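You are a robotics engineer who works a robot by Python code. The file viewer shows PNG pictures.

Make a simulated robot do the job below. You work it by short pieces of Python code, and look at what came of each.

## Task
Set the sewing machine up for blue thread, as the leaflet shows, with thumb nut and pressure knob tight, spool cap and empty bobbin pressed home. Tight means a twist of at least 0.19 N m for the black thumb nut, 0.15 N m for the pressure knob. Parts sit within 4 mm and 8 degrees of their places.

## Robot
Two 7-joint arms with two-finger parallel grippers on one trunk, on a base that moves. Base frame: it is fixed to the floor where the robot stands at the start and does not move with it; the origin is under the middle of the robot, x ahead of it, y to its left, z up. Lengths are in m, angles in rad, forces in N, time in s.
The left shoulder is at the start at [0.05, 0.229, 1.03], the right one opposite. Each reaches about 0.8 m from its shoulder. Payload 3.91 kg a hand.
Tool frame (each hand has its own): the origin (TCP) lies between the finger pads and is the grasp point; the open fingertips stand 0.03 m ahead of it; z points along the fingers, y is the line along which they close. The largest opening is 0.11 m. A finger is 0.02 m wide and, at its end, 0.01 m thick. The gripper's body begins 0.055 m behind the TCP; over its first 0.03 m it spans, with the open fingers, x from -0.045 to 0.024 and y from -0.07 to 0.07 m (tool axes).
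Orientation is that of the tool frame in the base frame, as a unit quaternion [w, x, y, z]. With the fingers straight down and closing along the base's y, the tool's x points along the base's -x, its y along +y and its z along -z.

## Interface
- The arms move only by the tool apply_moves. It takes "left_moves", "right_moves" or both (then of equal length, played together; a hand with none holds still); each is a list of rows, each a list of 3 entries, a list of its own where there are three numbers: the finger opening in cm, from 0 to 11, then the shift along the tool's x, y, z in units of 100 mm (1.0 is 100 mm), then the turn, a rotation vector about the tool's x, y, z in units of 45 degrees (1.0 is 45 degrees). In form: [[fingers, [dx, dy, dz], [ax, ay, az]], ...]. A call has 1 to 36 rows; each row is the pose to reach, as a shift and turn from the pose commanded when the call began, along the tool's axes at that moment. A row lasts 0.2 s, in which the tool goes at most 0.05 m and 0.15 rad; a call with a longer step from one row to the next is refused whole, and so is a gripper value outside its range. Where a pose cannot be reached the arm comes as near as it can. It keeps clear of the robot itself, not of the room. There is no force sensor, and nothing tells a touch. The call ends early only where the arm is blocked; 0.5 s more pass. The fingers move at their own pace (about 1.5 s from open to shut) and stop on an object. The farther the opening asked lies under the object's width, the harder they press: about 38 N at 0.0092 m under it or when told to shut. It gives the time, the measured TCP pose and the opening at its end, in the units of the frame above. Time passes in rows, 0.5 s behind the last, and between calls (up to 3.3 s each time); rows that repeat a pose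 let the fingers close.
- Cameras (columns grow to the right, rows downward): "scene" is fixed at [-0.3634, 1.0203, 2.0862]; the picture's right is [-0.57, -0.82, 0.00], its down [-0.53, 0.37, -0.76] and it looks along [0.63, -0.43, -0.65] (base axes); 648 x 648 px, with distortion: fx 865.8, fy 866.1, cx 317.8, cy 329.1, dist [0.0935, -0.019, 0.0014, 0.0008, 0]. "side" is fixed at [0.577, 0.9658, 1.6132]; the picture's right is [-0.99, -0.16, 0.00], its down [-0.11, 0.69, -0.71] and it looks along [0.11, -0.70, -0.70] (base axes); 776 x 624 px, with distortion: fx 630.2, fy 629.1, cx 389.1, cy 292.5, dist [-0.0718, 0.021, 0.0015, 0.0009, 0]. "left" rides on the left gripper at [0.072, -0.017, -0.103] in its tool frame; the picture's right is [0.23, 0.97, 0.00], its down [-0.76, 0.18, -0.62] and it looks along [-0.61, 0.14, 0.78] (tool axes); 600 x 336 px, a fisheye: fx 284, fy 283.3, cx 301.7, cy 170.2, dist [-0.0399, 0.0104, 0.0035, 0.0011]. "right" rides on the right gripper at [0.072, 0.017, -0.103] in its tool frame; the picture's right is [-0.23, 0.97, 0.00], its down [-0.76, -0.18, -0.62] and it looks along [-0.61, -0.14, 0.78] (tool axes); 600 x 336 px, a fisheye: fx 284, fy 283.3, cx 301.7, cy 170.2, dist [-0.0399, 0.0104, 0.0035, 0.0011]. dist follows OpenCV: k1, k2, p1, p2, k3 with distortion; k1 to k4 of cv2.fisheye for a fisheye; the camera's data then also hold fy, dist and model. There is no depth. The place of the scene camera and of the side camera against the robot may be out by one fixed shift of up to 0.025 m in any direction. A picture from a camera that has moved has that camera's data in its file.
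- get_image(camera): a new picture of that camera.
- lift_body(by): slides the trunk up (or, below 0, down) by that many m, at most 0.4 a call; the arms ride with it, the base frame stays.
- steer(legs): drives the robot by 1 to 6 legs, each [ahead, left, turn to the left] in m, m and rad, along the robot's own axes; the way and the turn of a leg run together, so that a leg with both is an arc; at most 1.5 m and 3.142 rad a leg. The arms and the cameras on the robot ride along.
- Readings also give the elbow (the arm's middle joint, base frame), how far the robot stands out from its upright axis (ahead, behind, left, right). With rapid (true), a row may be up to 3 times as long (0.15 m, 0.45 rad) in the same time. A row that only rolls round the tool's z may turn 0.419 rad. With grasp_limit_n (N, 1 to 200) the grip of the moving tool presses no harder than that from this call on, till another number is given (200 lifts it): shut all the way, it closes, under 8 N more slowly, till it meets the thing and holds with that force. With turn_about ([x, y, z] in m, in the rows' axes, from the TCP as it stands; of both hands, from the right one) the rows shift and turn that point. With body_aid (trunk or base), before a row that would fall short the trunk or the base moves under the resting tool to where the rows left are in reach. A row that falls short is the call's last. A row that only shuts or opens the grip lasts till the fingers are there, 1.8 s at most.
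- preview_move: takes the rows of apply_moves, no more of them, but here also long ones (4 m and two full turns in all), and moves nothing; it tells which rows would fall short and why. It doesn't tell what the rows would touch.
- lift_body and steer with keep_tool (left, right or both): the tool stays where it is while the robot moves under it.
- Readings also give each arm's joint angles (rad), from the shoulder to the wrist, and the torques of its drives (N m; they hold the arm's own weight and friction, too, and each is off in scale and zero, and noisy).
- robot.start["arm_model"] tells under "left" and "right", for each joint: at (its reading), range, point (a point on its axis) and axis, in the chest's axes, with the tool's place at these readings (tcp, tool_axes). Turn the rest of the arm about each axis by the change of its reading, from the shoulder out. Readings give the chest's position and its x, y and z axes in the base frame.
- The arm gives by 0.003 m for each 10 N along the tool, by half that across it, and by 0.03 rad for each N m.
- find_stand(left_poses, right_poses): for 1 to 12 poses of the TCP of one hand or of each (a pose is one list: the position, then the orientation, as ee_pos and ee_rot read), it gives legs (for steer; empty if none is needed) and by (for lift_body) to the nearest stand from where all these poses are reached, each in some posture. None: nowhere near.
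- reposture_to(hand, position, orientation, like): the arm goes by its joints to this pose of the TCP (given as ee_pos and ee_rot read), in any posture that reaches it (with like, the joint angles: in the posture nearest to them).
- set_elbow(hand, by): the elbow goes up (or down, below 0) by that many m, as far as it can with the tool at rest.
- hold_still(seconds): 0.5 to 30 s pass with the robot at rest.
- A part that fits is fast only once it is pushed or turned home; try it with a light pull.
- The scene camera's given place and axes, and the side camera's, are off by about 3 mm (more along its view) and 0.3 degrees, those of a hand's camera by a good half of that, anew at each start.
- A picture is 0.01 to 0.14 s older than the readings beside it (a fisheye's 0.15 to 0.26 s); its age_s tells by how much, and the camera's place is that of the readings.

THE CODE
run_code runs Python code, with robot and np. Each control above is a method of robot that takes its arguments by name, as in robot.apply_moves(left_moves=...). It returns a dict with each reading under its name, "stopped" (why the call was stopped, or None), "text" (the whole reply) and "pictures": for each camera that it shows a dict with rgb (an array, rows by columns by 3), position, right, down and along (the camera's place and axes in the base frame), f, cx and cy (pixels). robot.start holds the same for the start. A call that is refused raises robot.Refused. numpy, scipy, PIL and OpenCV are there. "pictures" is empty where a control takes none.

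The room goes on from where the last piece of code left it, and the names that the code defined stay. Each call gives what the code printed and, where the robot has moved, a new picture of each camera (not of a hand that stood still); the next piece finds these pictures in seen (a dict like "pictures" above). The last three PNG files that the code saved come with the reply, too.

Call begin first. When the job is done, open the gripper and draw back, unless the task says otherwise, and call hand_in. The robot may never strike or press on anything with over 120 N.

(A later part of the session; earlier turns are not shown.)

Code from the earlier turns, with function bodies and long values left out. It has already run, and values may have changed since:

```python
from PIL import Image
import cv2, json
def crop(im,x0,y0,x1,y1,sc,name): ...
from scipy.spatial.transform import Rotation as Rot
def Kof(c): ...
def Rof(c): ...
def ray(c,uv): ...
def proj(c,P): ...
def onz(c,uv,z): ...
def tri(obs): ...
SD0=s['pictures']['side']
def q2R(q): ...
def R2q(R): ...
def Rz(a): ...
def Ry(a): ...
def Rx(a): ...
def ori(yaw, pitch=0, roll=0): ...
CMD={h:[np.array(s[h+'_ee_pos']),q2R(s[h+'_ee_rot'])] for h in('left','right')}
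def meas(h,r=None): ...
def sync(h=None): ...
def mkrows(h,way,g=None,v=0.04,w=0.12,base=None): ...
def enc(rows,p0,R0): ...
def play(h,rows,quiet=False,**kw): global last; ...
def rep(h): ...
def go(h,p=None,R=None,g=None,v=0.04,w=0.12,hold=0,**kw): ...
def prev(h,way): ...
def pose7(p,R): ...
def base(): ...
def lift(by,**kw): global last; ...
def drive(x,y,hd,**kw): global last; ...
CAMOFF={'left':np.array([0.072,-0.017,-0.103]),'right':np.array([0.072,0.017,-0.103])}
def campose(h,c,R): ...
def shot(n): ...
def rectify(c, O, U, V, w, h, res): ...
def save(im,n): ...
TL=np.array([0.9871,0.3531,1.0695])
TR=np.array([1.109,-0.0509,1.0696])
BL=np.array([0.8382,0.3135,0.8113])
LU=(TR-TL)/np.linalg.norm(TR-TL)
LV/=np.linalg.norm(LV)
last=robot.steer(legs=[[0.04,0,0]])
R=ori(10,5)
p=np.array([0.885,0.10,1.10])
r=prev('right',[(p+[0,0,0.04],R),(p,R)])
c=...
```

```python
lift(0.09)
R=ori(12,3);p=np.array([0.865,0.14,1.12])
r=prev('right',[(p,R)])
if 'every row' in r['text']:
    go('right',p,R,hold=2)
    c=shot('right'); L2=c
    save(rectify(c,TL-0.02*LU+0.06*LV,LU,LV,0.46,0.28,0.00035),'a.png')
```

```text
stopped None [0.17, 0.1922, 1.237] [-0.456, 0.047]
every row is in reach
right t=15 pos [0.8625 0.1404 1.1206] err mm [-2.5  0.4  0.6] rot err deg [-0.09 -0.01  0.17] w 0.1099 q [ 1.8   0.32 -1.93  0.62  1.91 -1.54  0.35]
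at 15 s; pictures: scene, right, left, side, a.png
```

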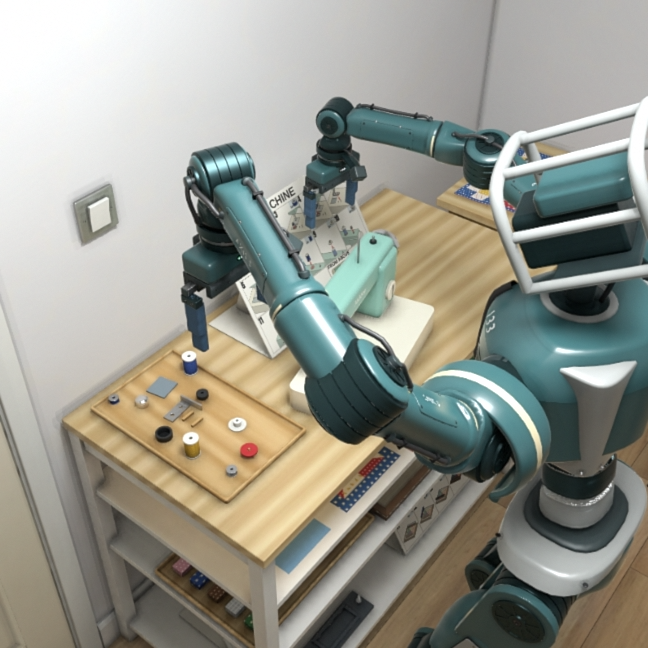

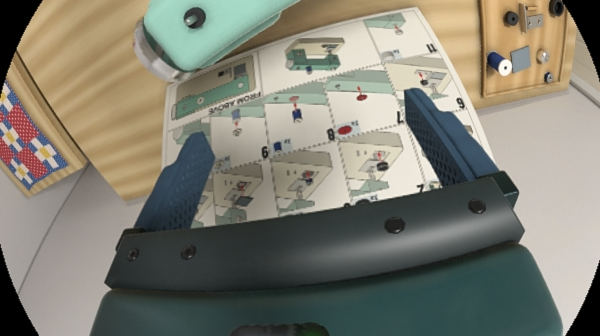

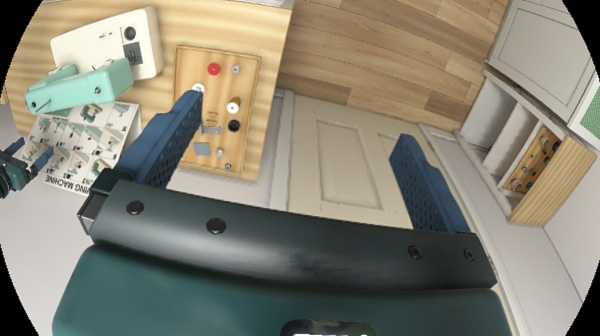

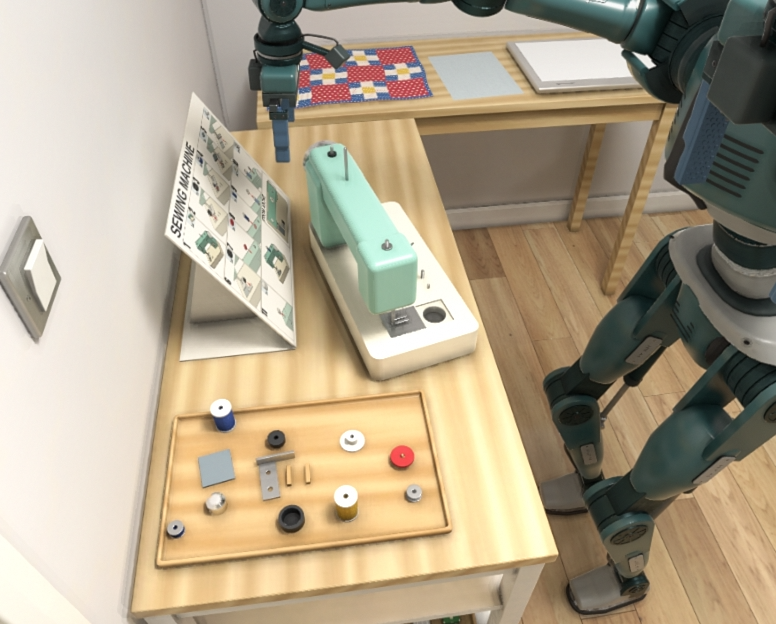

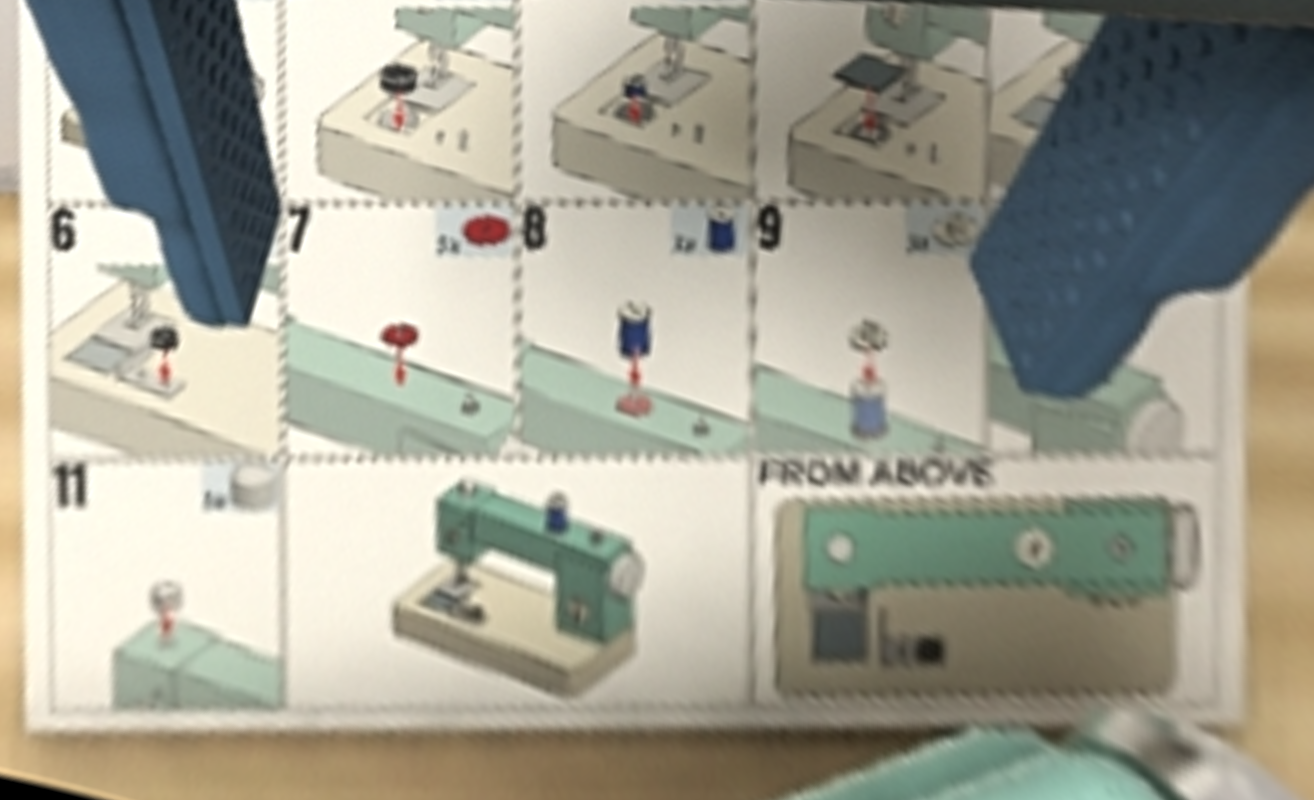

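```python
VIEWS={}
def snap(h,name):
    c=shot(h); c['tcp']=meas(h); c['cmd']=[CMD[h][0].copy(),CMD[h][1].copy()]; c['hand']=h; VIEWS[name]=c; return c
MO=np.array([0.687,0.289,0]);MU=np.array([0.5,-0.866,0]);MV=np.array([0.866,0.5,0]);Z=np.array([0,0,1.])
def M(u,v,z): return MO+u*MU+v*MV+z*Z
def toM(P): P=np.array(P); return np.array([(P-MO)@MU,(P-MO)@MV,P[2]])
def up(c,x0,y0,x1,y1,sc): return cv2.resize(np.ascontiguousarray(c['rgb'][y0:y1,x0:x1]),None,fx=sc,fy=sc,interpolation=cv2.INTER_CUBIC)
go('right',CMD['right'][0]+[0,0,0.06])
go('right',M(0.2,-0.0,1.18),ori(30,0),hold=2); snap('right','t1')
go('right',M(0.1,-0.03,1.18),ori(30,0),hold=2); snap('right','t2')
go('right',M(0.02,-0.02,1.12),ori(30,0),hold=2); snap('right','t3')
go('right',M(0.04,-0.09,1.10),ori(30,0),hold=2); snap('right','t4')
save(np.vstack([up(VIEWS[k],50,0,550,220,2) for k in('t1','t2')]),'a.png')
save(np.vstack([up(VIEWS[k],50,0,550,220,2) for k in('t3','t4')]),'b.png')
```

```text
right t=16 pos [0.8623 0.1388 1.1804] err mm [-2.7 -1.2  0.4] rot err deg [-0.09 -0.01  0.06] w 0.1099 q [ 1.86  0.24 -1.89  0.43  1.9  -1.68  0.26]
right t=17 pos [0.7842 0.1163 1.1827] err mm [-2.8  0.5  2.7] rot err deg [-0.19 -0.17 -0.09] w 0.1099 q [ 2.01  0.58 -1.92  1.14  1.94 -1.64  0.29]
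right t=18 pos [0.7097 0.1883 1.181 ] err mm [-1.3  0.9  1. ] rot err deg [-0.22 -0.06 -0.09] w 0.1099 q [ 2.05  0.52 -1.88  1.41  1.98 -1.59  0.6 ]
right t=20 pos [0.6783 0.2607 1.121 ] err mm [-1.4 -1.   1. ] rot err deg [-0.22 -0.06 -0.09] w 0.1099 q [ 1.95  0.36 -1.89  1.43  1.95 -1.46  0.76]
right t=21 pos [0.6273 0.2096 1.1005] err mm [-1.8  0.2  0.5] rot err deg [-0.11 -0.03 -0.09] w 0.1099 q [ 2.    0.56 -1.93  1.79  1.9  -1.38  0.91]
at 21 s; pictures: scene, right, side, a.png, b.png
```

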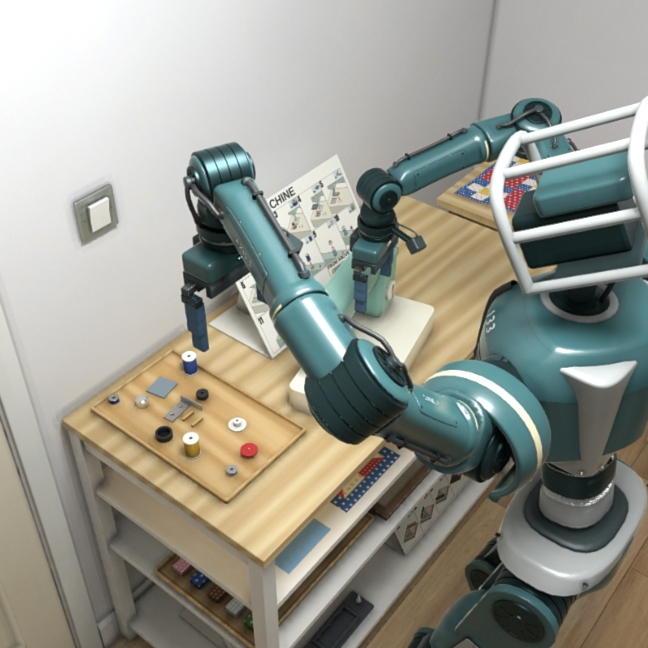

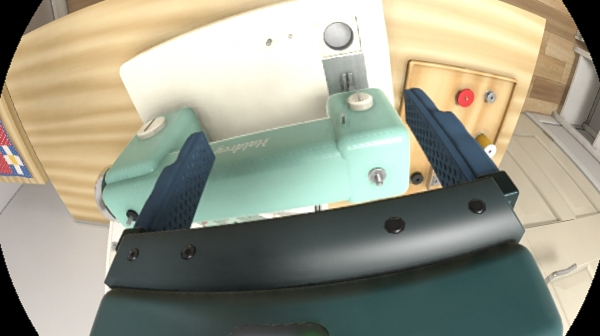

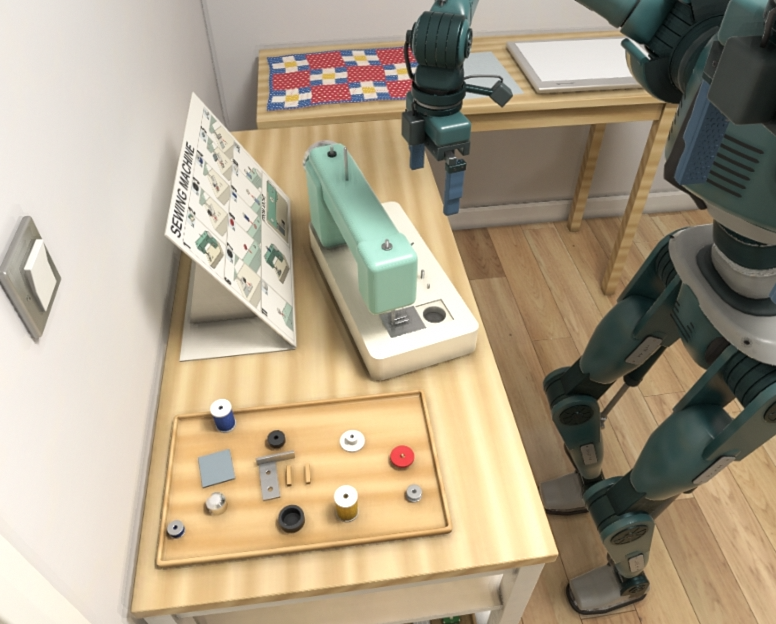

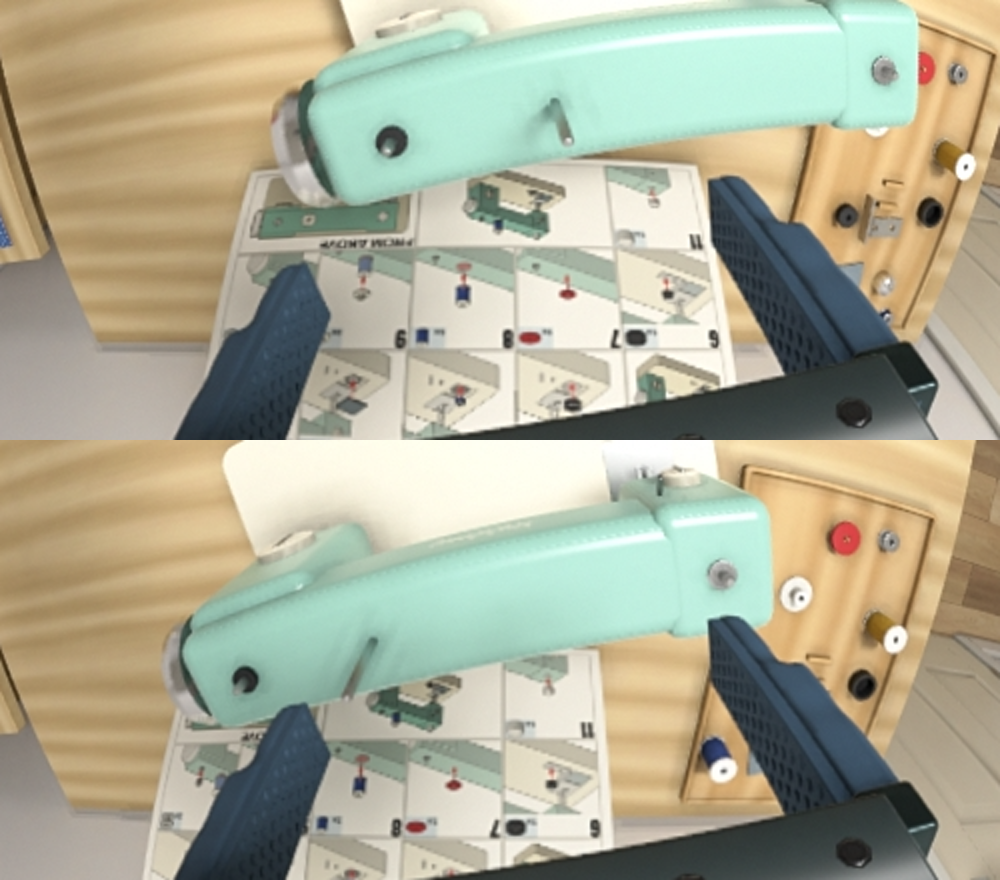

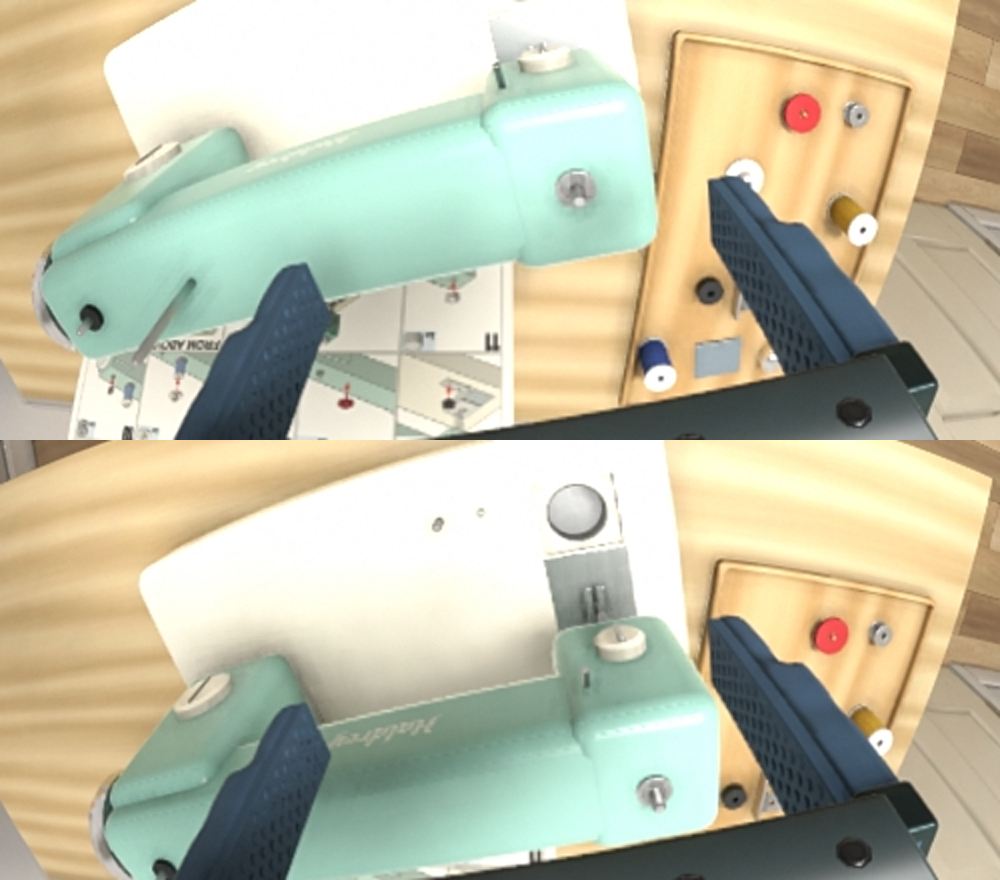

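```python
go('right',M(0.04,-0.14,1.05),ori(30,0),hold=2); snap('right','b1')
go('right',M(0.04,-0.13,0.96),ori(30,0),hold=2); snap('right','b2')
go('right',M(0.0,-0.13,0.93),ori(30,0),hold=2); snap('right','b3')
go('right',M(0.08,-0.13,0.93),ori(30,0),hold=2); snap('right','b4')
save(np.vstack([up(VIEWS[k],130,0,470,200,3) for k in('b1','b2')]),'a.png')
save(np.vstack([up(VIEWS[k],130,0,470,200,3) for k in('b3','b4')]),'b.png')
```

```text
right t=22 pos [0.5835 0.1848 1.0497] err mm [-2.3  0.4 -0.3] rot err deg [0.   0.   0.02] w 0.1099 q [ 1.97  0.63 -2.01  2.02  1.78 -1.26  1.06]
right t=23 pos [0.5902 0.1898 0.9607] err mm [-4.2  0.4  0.7] rot err deg [-0.03  0.11  0.02] w 0.1099 q [ 1.8   0.56 -2.12  1.94  1.61 -1.11  1.09]
right t=24 pos [0.5727 0.2236 0.9303] err mm [-1.7 -0.4  0.3] rot err deg [-0.03  0.11  0.02] w 0.1099 q [ 1.72  0.43 -2.12  1.89  1.55 -1.07  1.2 ]
right t=24 pos [0.6126 0.1542 0.9318] err mm [-1.8 -0.5  1.8] rot err deg [0.19 0.17 0.13] w 0.1099 q [ 1.74  0.65 -2.17  1.91  1.54 -1.06  0.99]
at 25 s; pictures: scene, right, side, a.png, b.png
```

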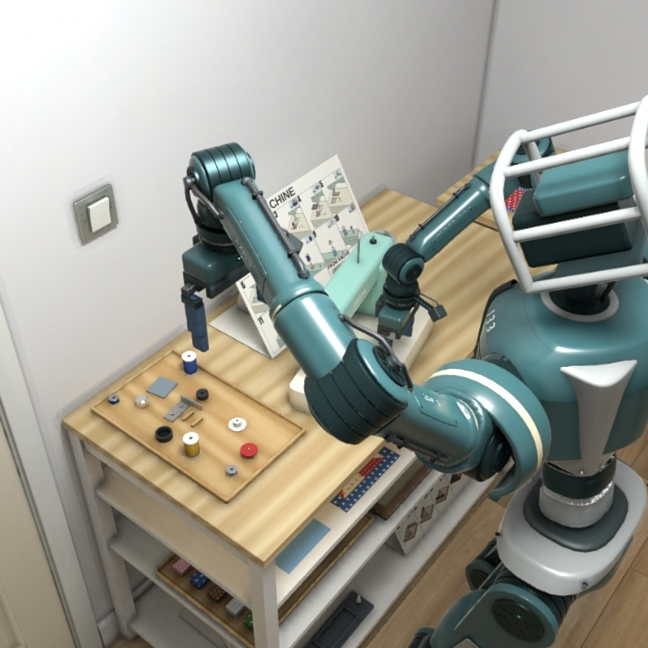

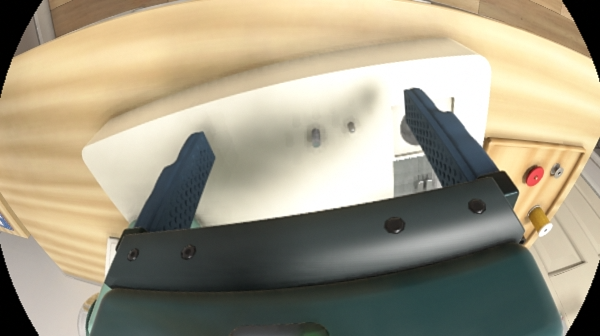

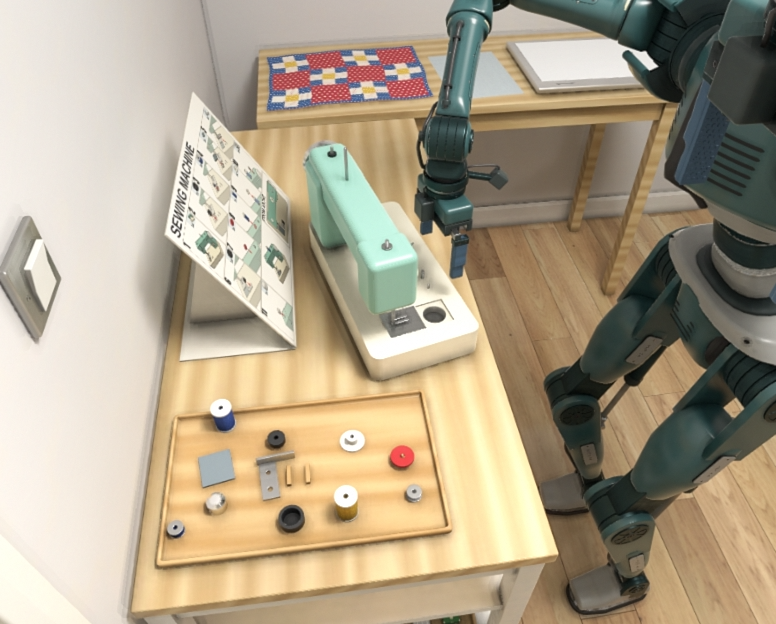

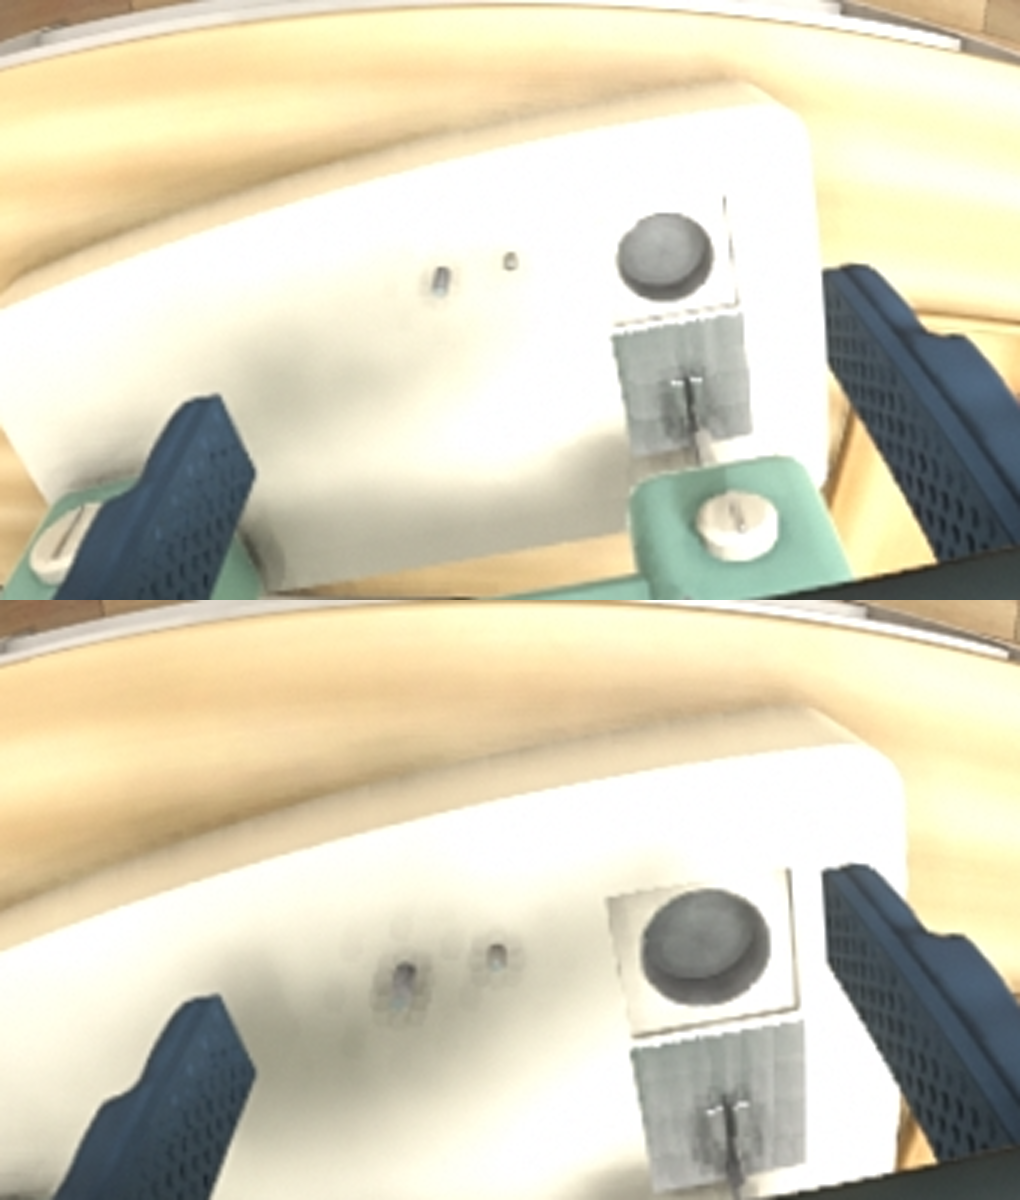

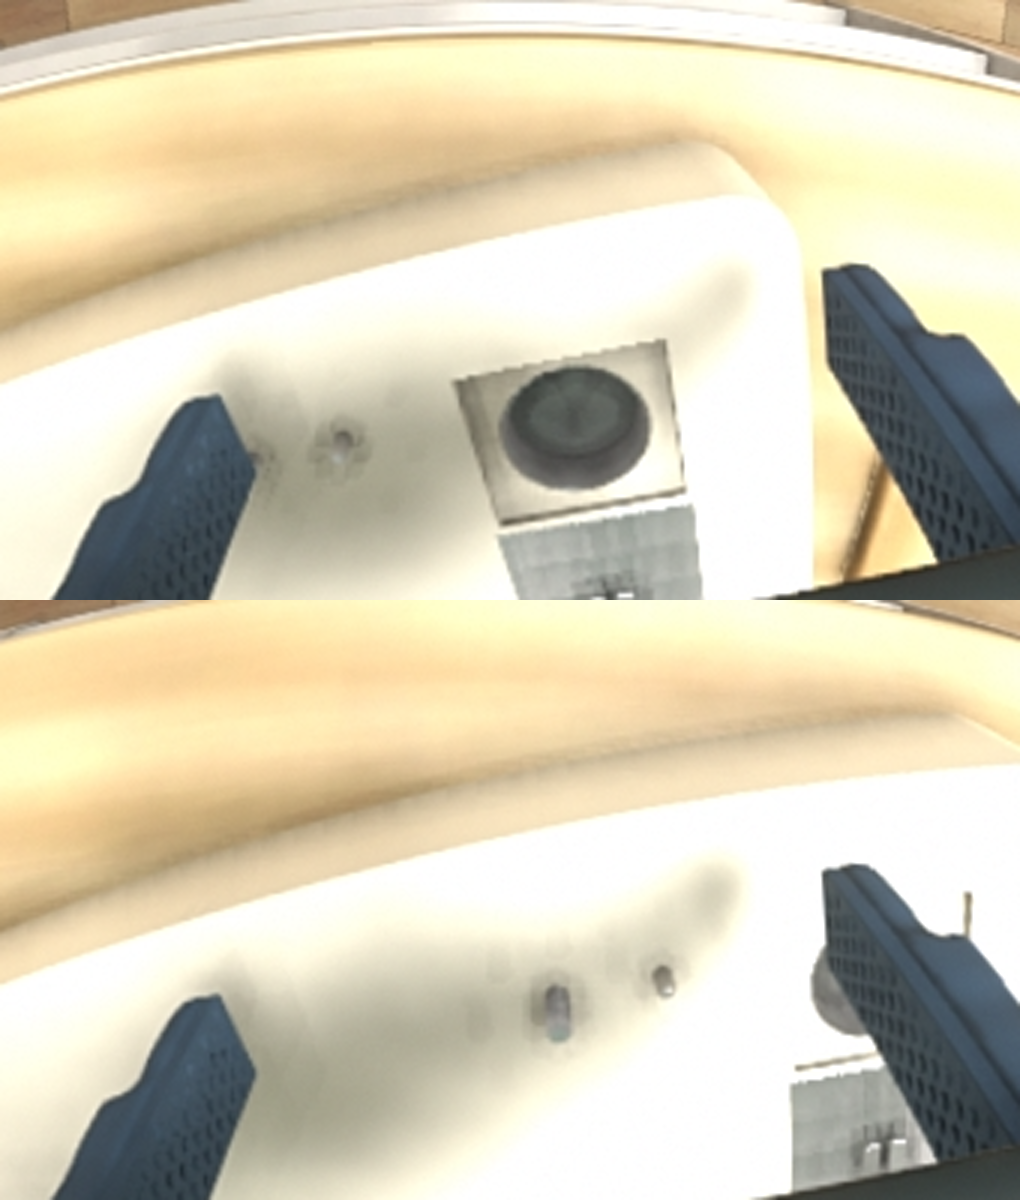

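```python
def U(X,Y,x0,y0,sc): return ((X+.5)/sc-.5+x0,(Y+.5)/sc-.5+y0)
V=VIEWS
def T(name,obs):
    P,e=tri(obs); print(name,P,'M',toM(P),[list(x) for x in e]); return P
f3=lambda X,Y:U(X,Y%600,130,0,3); f2=lambda X,Y:U(X,Y%440,50,0,2)
T('rFR',[(V['b2'],f3(607,898)),(V['b3'],f3(452,381))])
T('rFL',[(V['b1'],f3(724,196)),(V['b2'],f3(791,868)),(V['b3'],f3(666,339)),(V['b4'],f3(969,892))])
T('rBL',[(V['b1'],f3(737,302)),(V['b2'],f3(800,1008)),(V['b3'],f3(686,492))])
T('rBR',[(V['b1'],f3(615,323)),(V['b2'],f3(636,1036)),(V['b3'],f3(500,526)),(V['b4'],f3(796,1069))])
T('well',[(V['b1'],f3(665,256)),(V['b2'],f3(705.5,946)),(V['b3'],f3(574,428)),(V['t4'],f2(576.5,512))])
T('pinbase',[(V['b1'],f3(510,259)),(V['b2'],f3(497,951)),(V['b3'],f3(343,438)),(V['b4'],f3(662,973))])
T('studbase',[(V['b1'],f3(442,273)),(V['b2'],f3(405,971)),(V['b4'],f3(557,995))])
T('studtop',[(V['b1'],f3(439,288)),(V['b2'],f3(400,1001)),(V['b4'],f3(559,1032))])
T('kstudbase',[(V['t1'],f2(884,70)),(V['t2'],f2(721,574)),(V['t3'],f2(576,188)),(V['t4'],f2(654,791))])
T('kstudtop',[(V['t1'],f2(894,73)),(V['t2'],f2(729,579)),(V['t3'],f2(580,200)),(V['t4'],f2(659,805))])
T('spinbase',[(V['t1'],f2(555,103)),(V['t2'],f2(373,642)),(V['t3'],f2(190,284))])
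T('spintop',[(V['t1'],f2(568,141)),(V['t2'],f2(348,697)),(V['t3'],f2(139,360))])
T('windbase',[(V['t1'],f2(392,141)),(V['t2'],f2(245,679)),(V['t3'],f2(91,318))])
T('windtop',[(V['t1'],f2(386,150)),(V['t2'],f2(237,688)),(V['t3'],f2(80,331))])
T('dial',[(V['b1'],f3(738,515)),(V['t4'],f2(620,636))])
T('red',[(V['t2'],f2(846,539)),(V['t3'],f2(803,113)),(V['t4'],f2(832,636)),(V['t1'],f2(925,68))])
T('bluespool',[(V['t2'],f2(722,769)),(V['t3'],f2(659,377))])
T('yellow',[(V['t1'],f2(965,167)),(V['t2'],f2(896,639)),(V['t3'],f2(862,230))])
```

```text
rFR [0.6013 0.2159 0.8562] M [ 0.0205 -0.1108  0.8562] [[np.float64(0.1), np.float64(0.2)], [np.float64(-0.1), np.float64(-0.2)]]
rFL [0.5764 0.2616 0.8536] M [-0.0316 -0.1095  0.8536] [[np.float64(-0.2), np.float64(0.9)], [np.float64(0.2), np.float64(-0.0)], [np.float64(-0.3), np.float64(-0.3)], [np.float64(0.4), np.float64(-1.0)]]
rBL [0.6124 0.2806 0.8616] M [-0.03   -0.0688  0.8616] [[np.float64(-0.2), np.float64(0.5)], [np.float64(0.8), np.float64(-0.5)], [np.float64(-0.6), np.float64(-0.2)]]
rBR [0.6387 0.2387 0.8588] M [ 0.0194 -0.067   0.8588] [[np.float64(-1.2), np.float64(1.2)], [np.float64(0.5), np.float64(-0.1)], [np.float64(-0.2), np.float64(-0.8)], [np.float64(1.4), np.float64(-0.9)]]
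well [0.6069 0.2487 0.8536] M [-0.0052 -0.0895  0.8536] [[np.float64(-0.7), np.float64(0.7)], [np.float64(0.9), np.float64(-0.1)], [np.float64(-0.3), np.float64(-0.6)], [np.float64(0.2), np.float64(-0.2)]]
pinbase [0.6251 0.1929 0.8564] M [ 0.0522 -0.1016  0.8564] [[np.float64(-0.6), np.float64(0.6)], [np.float64(1.0), np.float64(-0.1)], [np.float64(-0.5), np.float64(-0.2)], [np.float64(0.4), np.float64(-0.7)]]
studbase [0.6349 0.1694 0.8631] M [ 0.0775 -0.1049  0.8631] [[np.float64(-0.9), np.float64(0.5)], [np.float64(0.5), np.float64(0.0)], [np.float64(0.9), np.float64(-0.8)]]
studtop [0.6346 0.1695 0.879 ] M [ 0.0773 -0.1051  0.879 ] [[np.float64(-1.0), np.float64(0.9)], [np.float64(-0.0), np.float64(-0.3)], [np.float64(1.6), np.float64(-1.1)]]
kstudbase [0.6786 0.2901 1.0252] M [-0.0052 -0.0067  1.0252] [[np.float64(-0.5), np.float64(-0.7)], [np.float64(-0.3), np.float64(0.1)], [np.float64(0.6), np.float64(-0.0)], [np.float64(0.4), np.float64(0.8)]]
kstudtop [0.6781 0.2903 1.0349] M [-0.0055 -0.0071  1.0349] [[np.float64(-0.2), np.float64(-0.2)], [np.float64(-0.7), np.float64(0.4)], [np.float64(0.4), np.float64(-1.4)], [np.float64(0.7), np.float64(1.1)]]
spinbase [0.7682 0.1351 1.0257] M [ 0.1738 -0.0066  1.0257] [[np.float64(-0.1), np.float64(-0.8)], [np.float64(-0.3), np.float64(0.3)], [np.float64(0.5), np.float64(0.4)]]
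spintop [0.7692 0.1357 1.08  ] M [ 0.1738 -0.0055  1.08  ] [[np.float64(-0.6), np.float64(-1.1)], [np.float64(0.2), np.float64(0.2)], [np.float64(0.4), np.float64(0.8)]]
windbase [0.8078 0.0664 1.0261] M [ 0.2532 -0.0067  1.0261] [[np.float64(-0.3), np.float64(-0.9)], [np.float64(0.1), np.float64(0.5)], [np.float64(0.3), np.float64(0.3)]]
windtop [0.8083 0.0657 1.037 ] M [ 0.254  -0.0067  1.037 ] [[np.float64(-0.3), np.float64(-1.4)], [np.float64(-0.1), np.float64(1.1)], [np.float64(0.5), np.float64(0.1)]]
dial [0.6398 0.269  0.9633] M [-0.0062 -0.0509  0.9633] [[np.float64(-0.5), np.float64(0.1)], [np.float64(0.4), np.float64(-0.1)]]
red [0.6241 0.4902 0.8214] M [-0.2057  0.0461  0.8214] [[np.float64(-0.6), np.float64(-0.4)], [np.float64(0.4), np.float64(-0.3)], [np.float64(0.9), np.float64(1.1)], [np.float64(-0.6), np.float64(-0.2)]]
bluespool [0.8837 0.4671 0.8594] M [-0.0559  0.2594  0.8594] [[np.float64(-0.1), np.float64(-0.1)], [np.float64(0.1), np.float64(0.1)]]
yellow [0.6856 0.5816 0.8507] M [-0.2541  0.1451  0.8507] [[np.float64(0.4), np.float64(-0.0)], [np.float64(-1.1), np.float64(0.3)], [np.float64(0.8), np.float64(-0.3)]]
at 25 s; pictures: none, as the robot has not moved
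```

```python
def camtool(c):
    p,R=c['tcp']; return R.T@(c['position']-p), R.T@Rof(c)
for k in V: 
    t,Rc=camtool(V[k]); print(k,t*1e3,np.degrees(Rot.from_matrix(Rc).as_rotvec()),(V[k]['tcp'][0]-V[k]['cmd'][0])*1e3)
HE={'right':(np.mean([camtool(V[k])[0] for k in V],0),Rot.from_matrix([camtool(V[k])[1] for k in V]).mean().as_matrix())}
def withpose(c,p,R,he=None):
    t,Rc=he or HE[c['hand']]; d=dict(c); W=R@Rc
    d['position']=p+R@t; d['right'],d['down'],d['along']=W[:,0],W[:,1],W[:,2]; return d
Vc={k:withpose(V[k],V[k]['cmd'][0]+np.array([-0.002,0,0.0009]),V[k]['cmd'][1]) for k in V}
def T(name,obs):
    P,e=tri(obs); print(name,P,'M',toM(P),np.array(e).tolist()); return P
W=Vc
T('rFL',[(W['b1'],f3(724,196)),(W['b2'],f3(791,868)),(W['b3'],f3(666,339)),(W['b4'],f3(969,892))])
T('rBR',[(W['b1'],f3(615,323)),(W['b2'],f3(636,1036)),(W['b3'],f3(500,526)),(W['b4'],f3(796,1069))])
T('well',[(W['b1'],f3(665,256)),(W['b2'],f3(705.5,946)),(W['b3'],f3(574,428)),(W['t4'],f2(576.5,512))])
T('pinbase',[(W['b1'],f3(510,259)),(W['b2'],f3(497,951)),(W['b3'],f3(343,438)),(W['b4'],f3(662,973))])
T('studbase',[(W['b1'],f3(442,273)),(W['b2'],f3(405,971)),(W['b4'],f3(557,995))])
T('studtop',[(W['b1'],f3(439,288)),(W['b2'],f3(400,1001)),(W['b4'],f3(559,1032))])
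T('kstudbase',[(W['t1'],f2(884,70)),(W['t2'],f2(721,574)),(W['t3'],f2(576,188)),(W['t4'],f2(654,791))])
T('kstudtop',[(W['t1'],f2(894,73)),(W['t2'],f2(729,579)),(W['t3'],f2(580,200)),(W['t4'],f2(659,805))])
T('spinbase',[(W['t1'],f2(555,103)),(W['t2'],f2(373,642)),(W['t3'],f2(190,284))])
T('spintop',[(W['t1'],f2(568,141)),(W['t2'],f2(348,697)),(W['t3'],f2(139,360))])
T('windbase',[(W['t1'],f2(392,141)),(W['t2'],f2(245,679)),(W['t3'],f2(91,318))])
T('red',[(W['t2'],f2(846,539)),(W['t3'],f2(803,113)),(W['t4'],f2(832,636)),(W['t1'],f2(925,68))])
```

```text
t1 [  73.3019   16.1559 -102.6378] [-27.5043 -34.3454  98.6465] [-2.8  0.5  2.7]
t2 [  74.9158   16.55   -105.1875] [-27.5268 -34.4154  98.7241] [-1.32  0.9   1.  ]
t3 [  73.3232   17.7176 -103.5936] [-27.3915 -34.4898  98.7227] [-1.38 -0.98  1.  ]
t4 [  73.9566   16.123  -102.6932] [-27.4707 -34.4967  98.6701] [-1.76  0.24  0.5 ]
b1 [  73.7719   16.6374 -105.7   ] [-27.223  -34.5517  98.8047] [-2.26  0.44 -0.3 ]
b2 [  73.4846   15.1386 -104.2504] [-27.2419 -34.6734  98.6919] [-4.22  0.44  0.7 ]
b3 [  74.2147   17.8706 -103.6476] [-27.276  -34.7636  98.7694] [-1.72 -0.4   0.3 ]
b4 [  74.2803   15.0648 -103.2688] [-27.3841 -34.6359  98.7505] [-1.82 -0.52  1.8 ]
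rFL [0.5758 0.2606 0.857 ] M [-0.031  -0.1105  0.857 ] [[0.1, 0.9], [0.0, -1.0], [-0.4, -0.0], [0.3, -0.1]]
rBR [0.6371 0.2381 0.8621] M [ 0.0191 -0.0686  0.8621] [[-0.7, 1.0], [0.3, -1.0], [-0.2, -0.6], [1.0, 0.3]]
well [0.6064 0.2483 0.8564] M [-0.005  -0.0902  0.8564] [[-0.3, 0.8], [0.6, -0.7], [-0.2, -0.1], [-0.0, -0.2]]
pinbase [0.6235 0.1931 0.8602] M [ 0.0514 -0.1029  0.8602] [[-0.0, 0.4], [0.7, -1.0], [-0.5, 0.0], [-0.2, 0.4]]
studbase [0.633  0.17   0.8672] M [ 0.0761 -0.1063  0.8672] [[-0.2, 0.2], [0.1, -0.7], [0.2, 0.5]]
studtop [0.6327 0.1701 0.8827] M [ 0.0759 -0.1065  0.8827] [[-0.3, 0.6], [-0.3, -1.0], [0.8, 0.2]]
kstudbase [0.6788 0.2899 1.0249] M [-0.0049 -0.0067  1.0249] [[-0.3, -0.6], [0.5, 0.5], [0.2, 0.4], [-0.4, -0.2]]
kstudtop [0.6783 0.29   1.0346] M [-0.0052 -0.007   1.0346] [[0.1, -0.1], [0.1, 0.8], [-0.0, -0.9], [-0.2, 0.0]]
spinbase [0.7686 0.1345 1.0244] M [ 0.1746 -0.0066  1.0244] [[-0.0, -0.7], [-0.3, 0.4], [0.4, 0.3]]
spintop [0.7695 0.135  1.079 ] M [ 0.1746 -0.0056  1.079 ] [[-0.5, -1.2], [0.1, 0.4], [0.4, 0.6]]
windbase [0.8083 0.0656 1.0246] M [ 0.2541 -0.0067  1.0246] [[-0.2, -0.8], [-0.1, 0.6], [0.3, 0.1]]
red [0.6239 0.492  0.8192] M [-0.2073  0.0469  0.8192] [[-0.0, -0.2], [0.0, -0.2], [0.5, 0.7], [-0.5, -0.2]]
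at 25 s; pictures: none, as the robot has not moved
```

```python
for i in range(3):
    r=robot.get_image(camera='right'); c=r['pictures']['right']
    print(r['clock'] if 'clock' in r else r.keys(), c['position'],c['age_s'], r.get('right_ee_pos'), r.get('right_ee_rot'))
print(r['text'])
for i in range(3):
    r=robot.hold_still(seconds=0.5); print(r['right_ee_pos'],r['right_ee_rot'],r['right_joint angles'],r['right_joint torques'],r['chest position'])
    c=shot('right'); p,R=meas('right',r); print('   ',R.T@(c['position']-p)*1e3)
print(np.mean(np.abs(shot('right')['rgb'].astype(float)-shot('right')['rgb'])))
```

```text
dict_keys(['stopped', 'text', 'taken', 'pictures']) [0.5411 0.1296 1.0352] 0.232 None None
dict_keys(['stopped', 'text', 'taken', 'pictures']) [0.5411 0.1296 1.0352] 0.232 None None
dict_keys(['stopped', 'text', 'taken', 'pictures']) [0.5411 0.1296 1.0352] 0.232 None None
taken
[0.6126, 0.1543, 0.9318] [-0.001, -0.259, 0.966, 0.0] [1.74, 0.651, -2.169, 1.906, 1.539, -1.059, 0.991] [11.9, -0.78, 5.37, -0.24, 0.01, -0.12, 0.11] [0.1699, 0.1921, 1.2369]
    [  74.4525   14.659  -103.2488]
[0.6126, 0.1543, 0.9318] [-0.001, -0.259, 0.966, 0.0] [1.74, 0.651, -2.169, 1.906, 1.539, -1.059, 0.991] [11.27, -0.49, 5.41, 0.16, 0.01, -0.14, 0.1] [0.1699, 0.1921, 1.2369]
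    [  74.4024   14.7456 -103.2489]
[0.6126, 0.1544, 0.9318] [-0.001, -0.259, 0.966, 0.0] [1.74, 0.651, -2.169, 1.906, 1.539, -1.059, 0.991] [11.68, -0.2, 5.32, 0.01, -0.01, -0.14, 0.04] [0.1699, 0.1921, 1.2369]
    [  74.4525   14.659  -103.2488]
2.8840558862433863
at 26 s; pictures: scene, side
```

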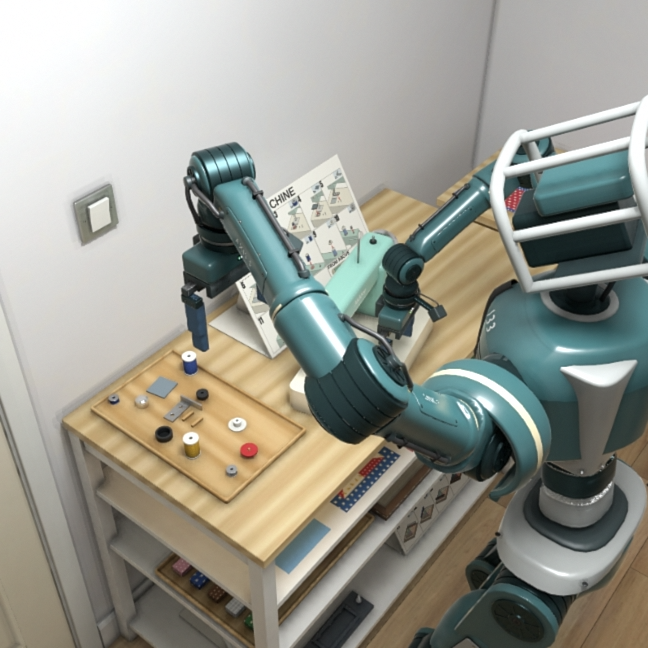

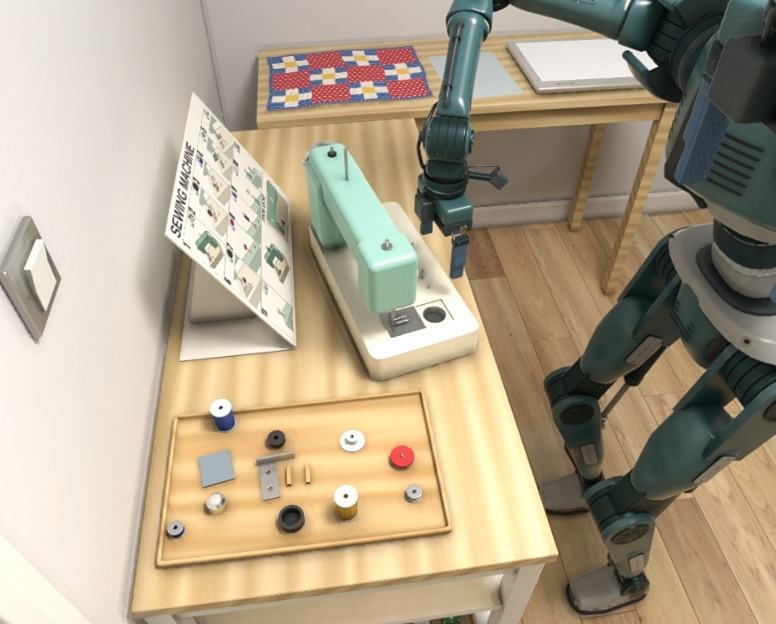

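```python
go('right',M(0.08,-0.16,1.12),ori(30,0))
go('right',[0.52,-0.02,1.22],ori(17,0))
def body():
    ax=np.array(last['chest axes']); return np.array(last['chest position']),np.degrees(np.arctan2(ax[0,1],ax[0,0]))
def drive(x,y,hd,turn_first=False,**kw):
    global last
    b,h0=body(); t=np.radians(hd-h0)
    d=Rz(-(hd if turn_first else h0))@np.array([x-b[0],y-b[1],0]); legs=[]
    if np.linalg.norm(d)>0.003: legs.append([float(d[0]),float(d[1]),0.])
    if abs(t)>0.005: legs.insert(0 if turn_first else len(legs),[0.,0.,float(t)])
    last=robot.steer(legs=legs,**kw); b,h0=body()
    print('stopped',last['stopped'],b,round(h0,1),last['stands out'],'edge dist %.3f'%(0.560-b[0]*0.957-b[1]*0.291))
    sync()
drive(0.06,0.41,-40)
print(last['text'])
```

```text
right t=28 pos [0.5876 0.1408 1.1221] err mm [-0.8  1.1  2.1] rot err deg [0.11 0.03 0.13] w 0.1099 q [ 2.13  0.79 -1.98  2.06  1.92 -1.4   0.93]
right t=29 pos [ 0.5171 -0.02    1.2208] err mm [-2.9 -0.   0.8] rot err deg [ 0.36 -0.06  0.14] w 0.1099 q [ 2.52  1.36 -1.87  2.28  2.14 -1.91  0.98]
stopped None [0.0599 0.4086 1.2372] -40.3 [0.392, 0.295, 0.512, 0.593] edge dist 0.384
clock: 34.4
left_ee_pos: [0.5457, 0.4461, 1.3794]
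left_ee_rot: [0.0, 0.344, 0.939, 0.0]
left_gripper_width: 0.1099
left_joint angles: [-0.068, 2.361, 0.545, 1.571, 2.41, -1.881, 0.396]
left_joint torques: [7.33, 5.6, 4.22, -3.28, -0.04, 0.0, -0.01]
left_elbow: [0.4088, 0.6875, 1.4643]
right_ee_pos: [0.0712, 0.0006, 1.2202]
right_ee_rot: [0.0, 0.341, 0.94, 0.001]
right_gripper_width: 0.1099
right_joint angles: [2.515, 1.358, -1.873, 2.278, 2.14, -1.908, 0.983]
right_joint torques: [5.36, -6.68, 4.14, -3.25, -0.02, -0.16, 0.04]
right_elbow: [-0.2019, -0.0629, 1.3005]
trunk travel left (down, up): [-0.457, 0.046]
robot x, y, heading: [0.0593, 0.4064, -0.694]
stands out: [0.392, 0.295, 0.512, 0.593]
chest position: [0.0599, 0.4086, 1.2372]
chest axes: [[0.7627, -0.6467, 0.0], [0.6467, 0.7627, 0.0001], [-0.0001, -0.0001, 1.0]]
at 34 s; pictures: scene, right, left, side
```

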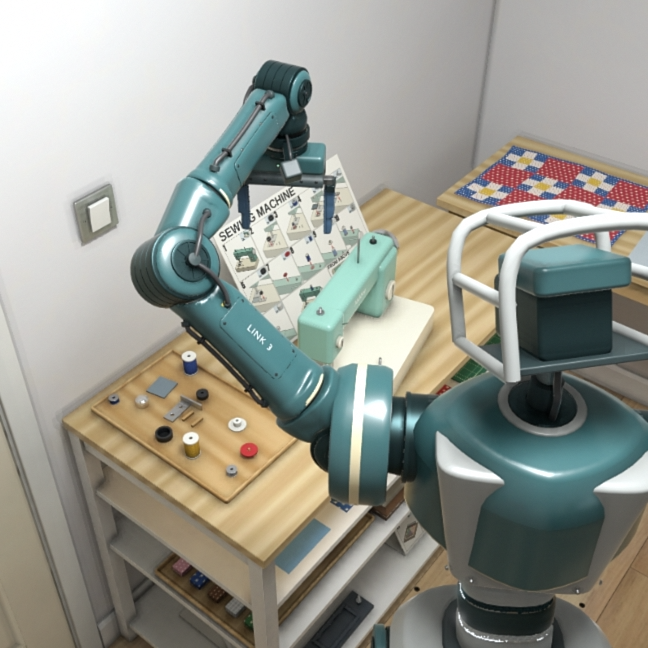

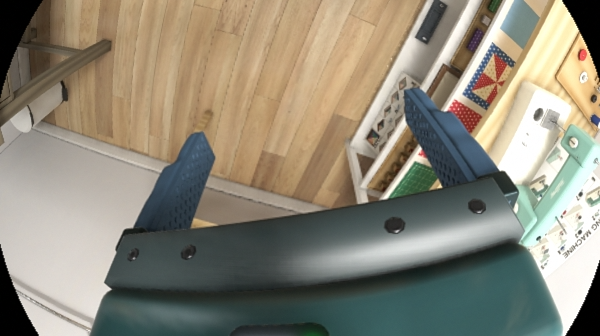

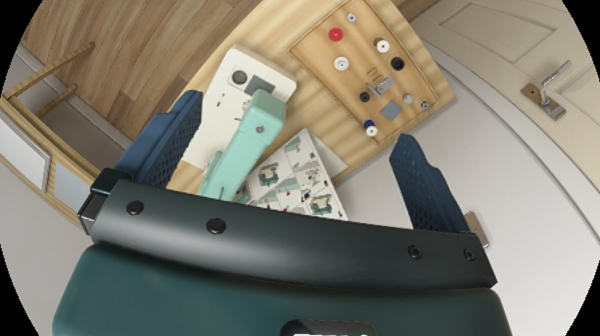

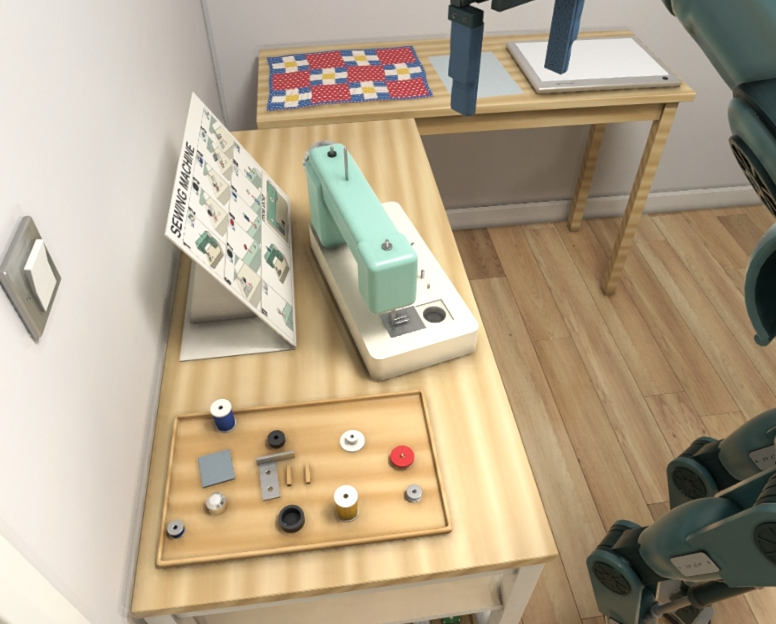

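```python
print(onz(SD0,(588,565),0.40),onz(SD0,(588,565),0.3))
lift(-0.11)
drive(0.115,0.435,-40)
for p,R in[([0.90,0.65,0.845],ori(0,15)),([0.86,0.61,0.845],ori(0,0)),([0.89,0.55,0.845],ori(20,5)),(M(-0.005,-0.09,0.89),ori(30,15)),(M(0.174,-0.006,1.12),ori(0,0)),(M(0.254,-0.006,1.06),ori(0,0))]:
    prev('left',[(np.array([0.65,0.5,1.15]),ori(0,0)),(p,R)])
```

```text
[0.2735 0.4307 0.4   ] [0.2485 0.3866 0.3   ]
stopped None [0.0592, 0.4091, 1.1282] [-0.347, 0.156]
stopped None [0.1162 0.4337 1.1272] -40.3 [0.392, 0.295, 0.513, 0.592] edge dist 0.323
every row is in reach
every row is in reach
left hand would fall short: row 2 (row 2: joint 1 at its end (1 is at the shoulder); short by 0.023 m and 0.017 rad; another posture of the arm reaches the last pose; with body_aid the robot looks for a place from which the rows are in reach)
left hand would fall short: row 2 (row 2: joint 1, 2 at its end (1 is at the shoulder); short by 0.043 m and 0.07 rad; another posture of the arm reaches the last pose; with body_aid the robot looks for a place from which the rows are in reach)
left hand would fall short: row 2 (row 2: joint 1, 2 at its end (1 is at the shoulder); short by 0.149 m and 0.0 rad; no clear posture reaches the last pose from here; it does with the base 0.1 m ahead and 0.0 to the left and the trunk moved by 0.15; it does with the tool turned by [-0.367, -0.367, 0.0] rad about the base axes; with body_aid the robot looks for a place from which the rows are in reach)
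left hand would fall short: row 2 (row 2: joint 1, 2 at its end (1 is at the shoulder); short by 0.225 m and 0.0 rad; no clear posture reaches the last pose from here; it does with the base 0.2 m ahead and 0.0 to the left; with body_aid the robot looks for a place from which the rows are in reach)
at 38 s; pictures: scene, right, left, side
```

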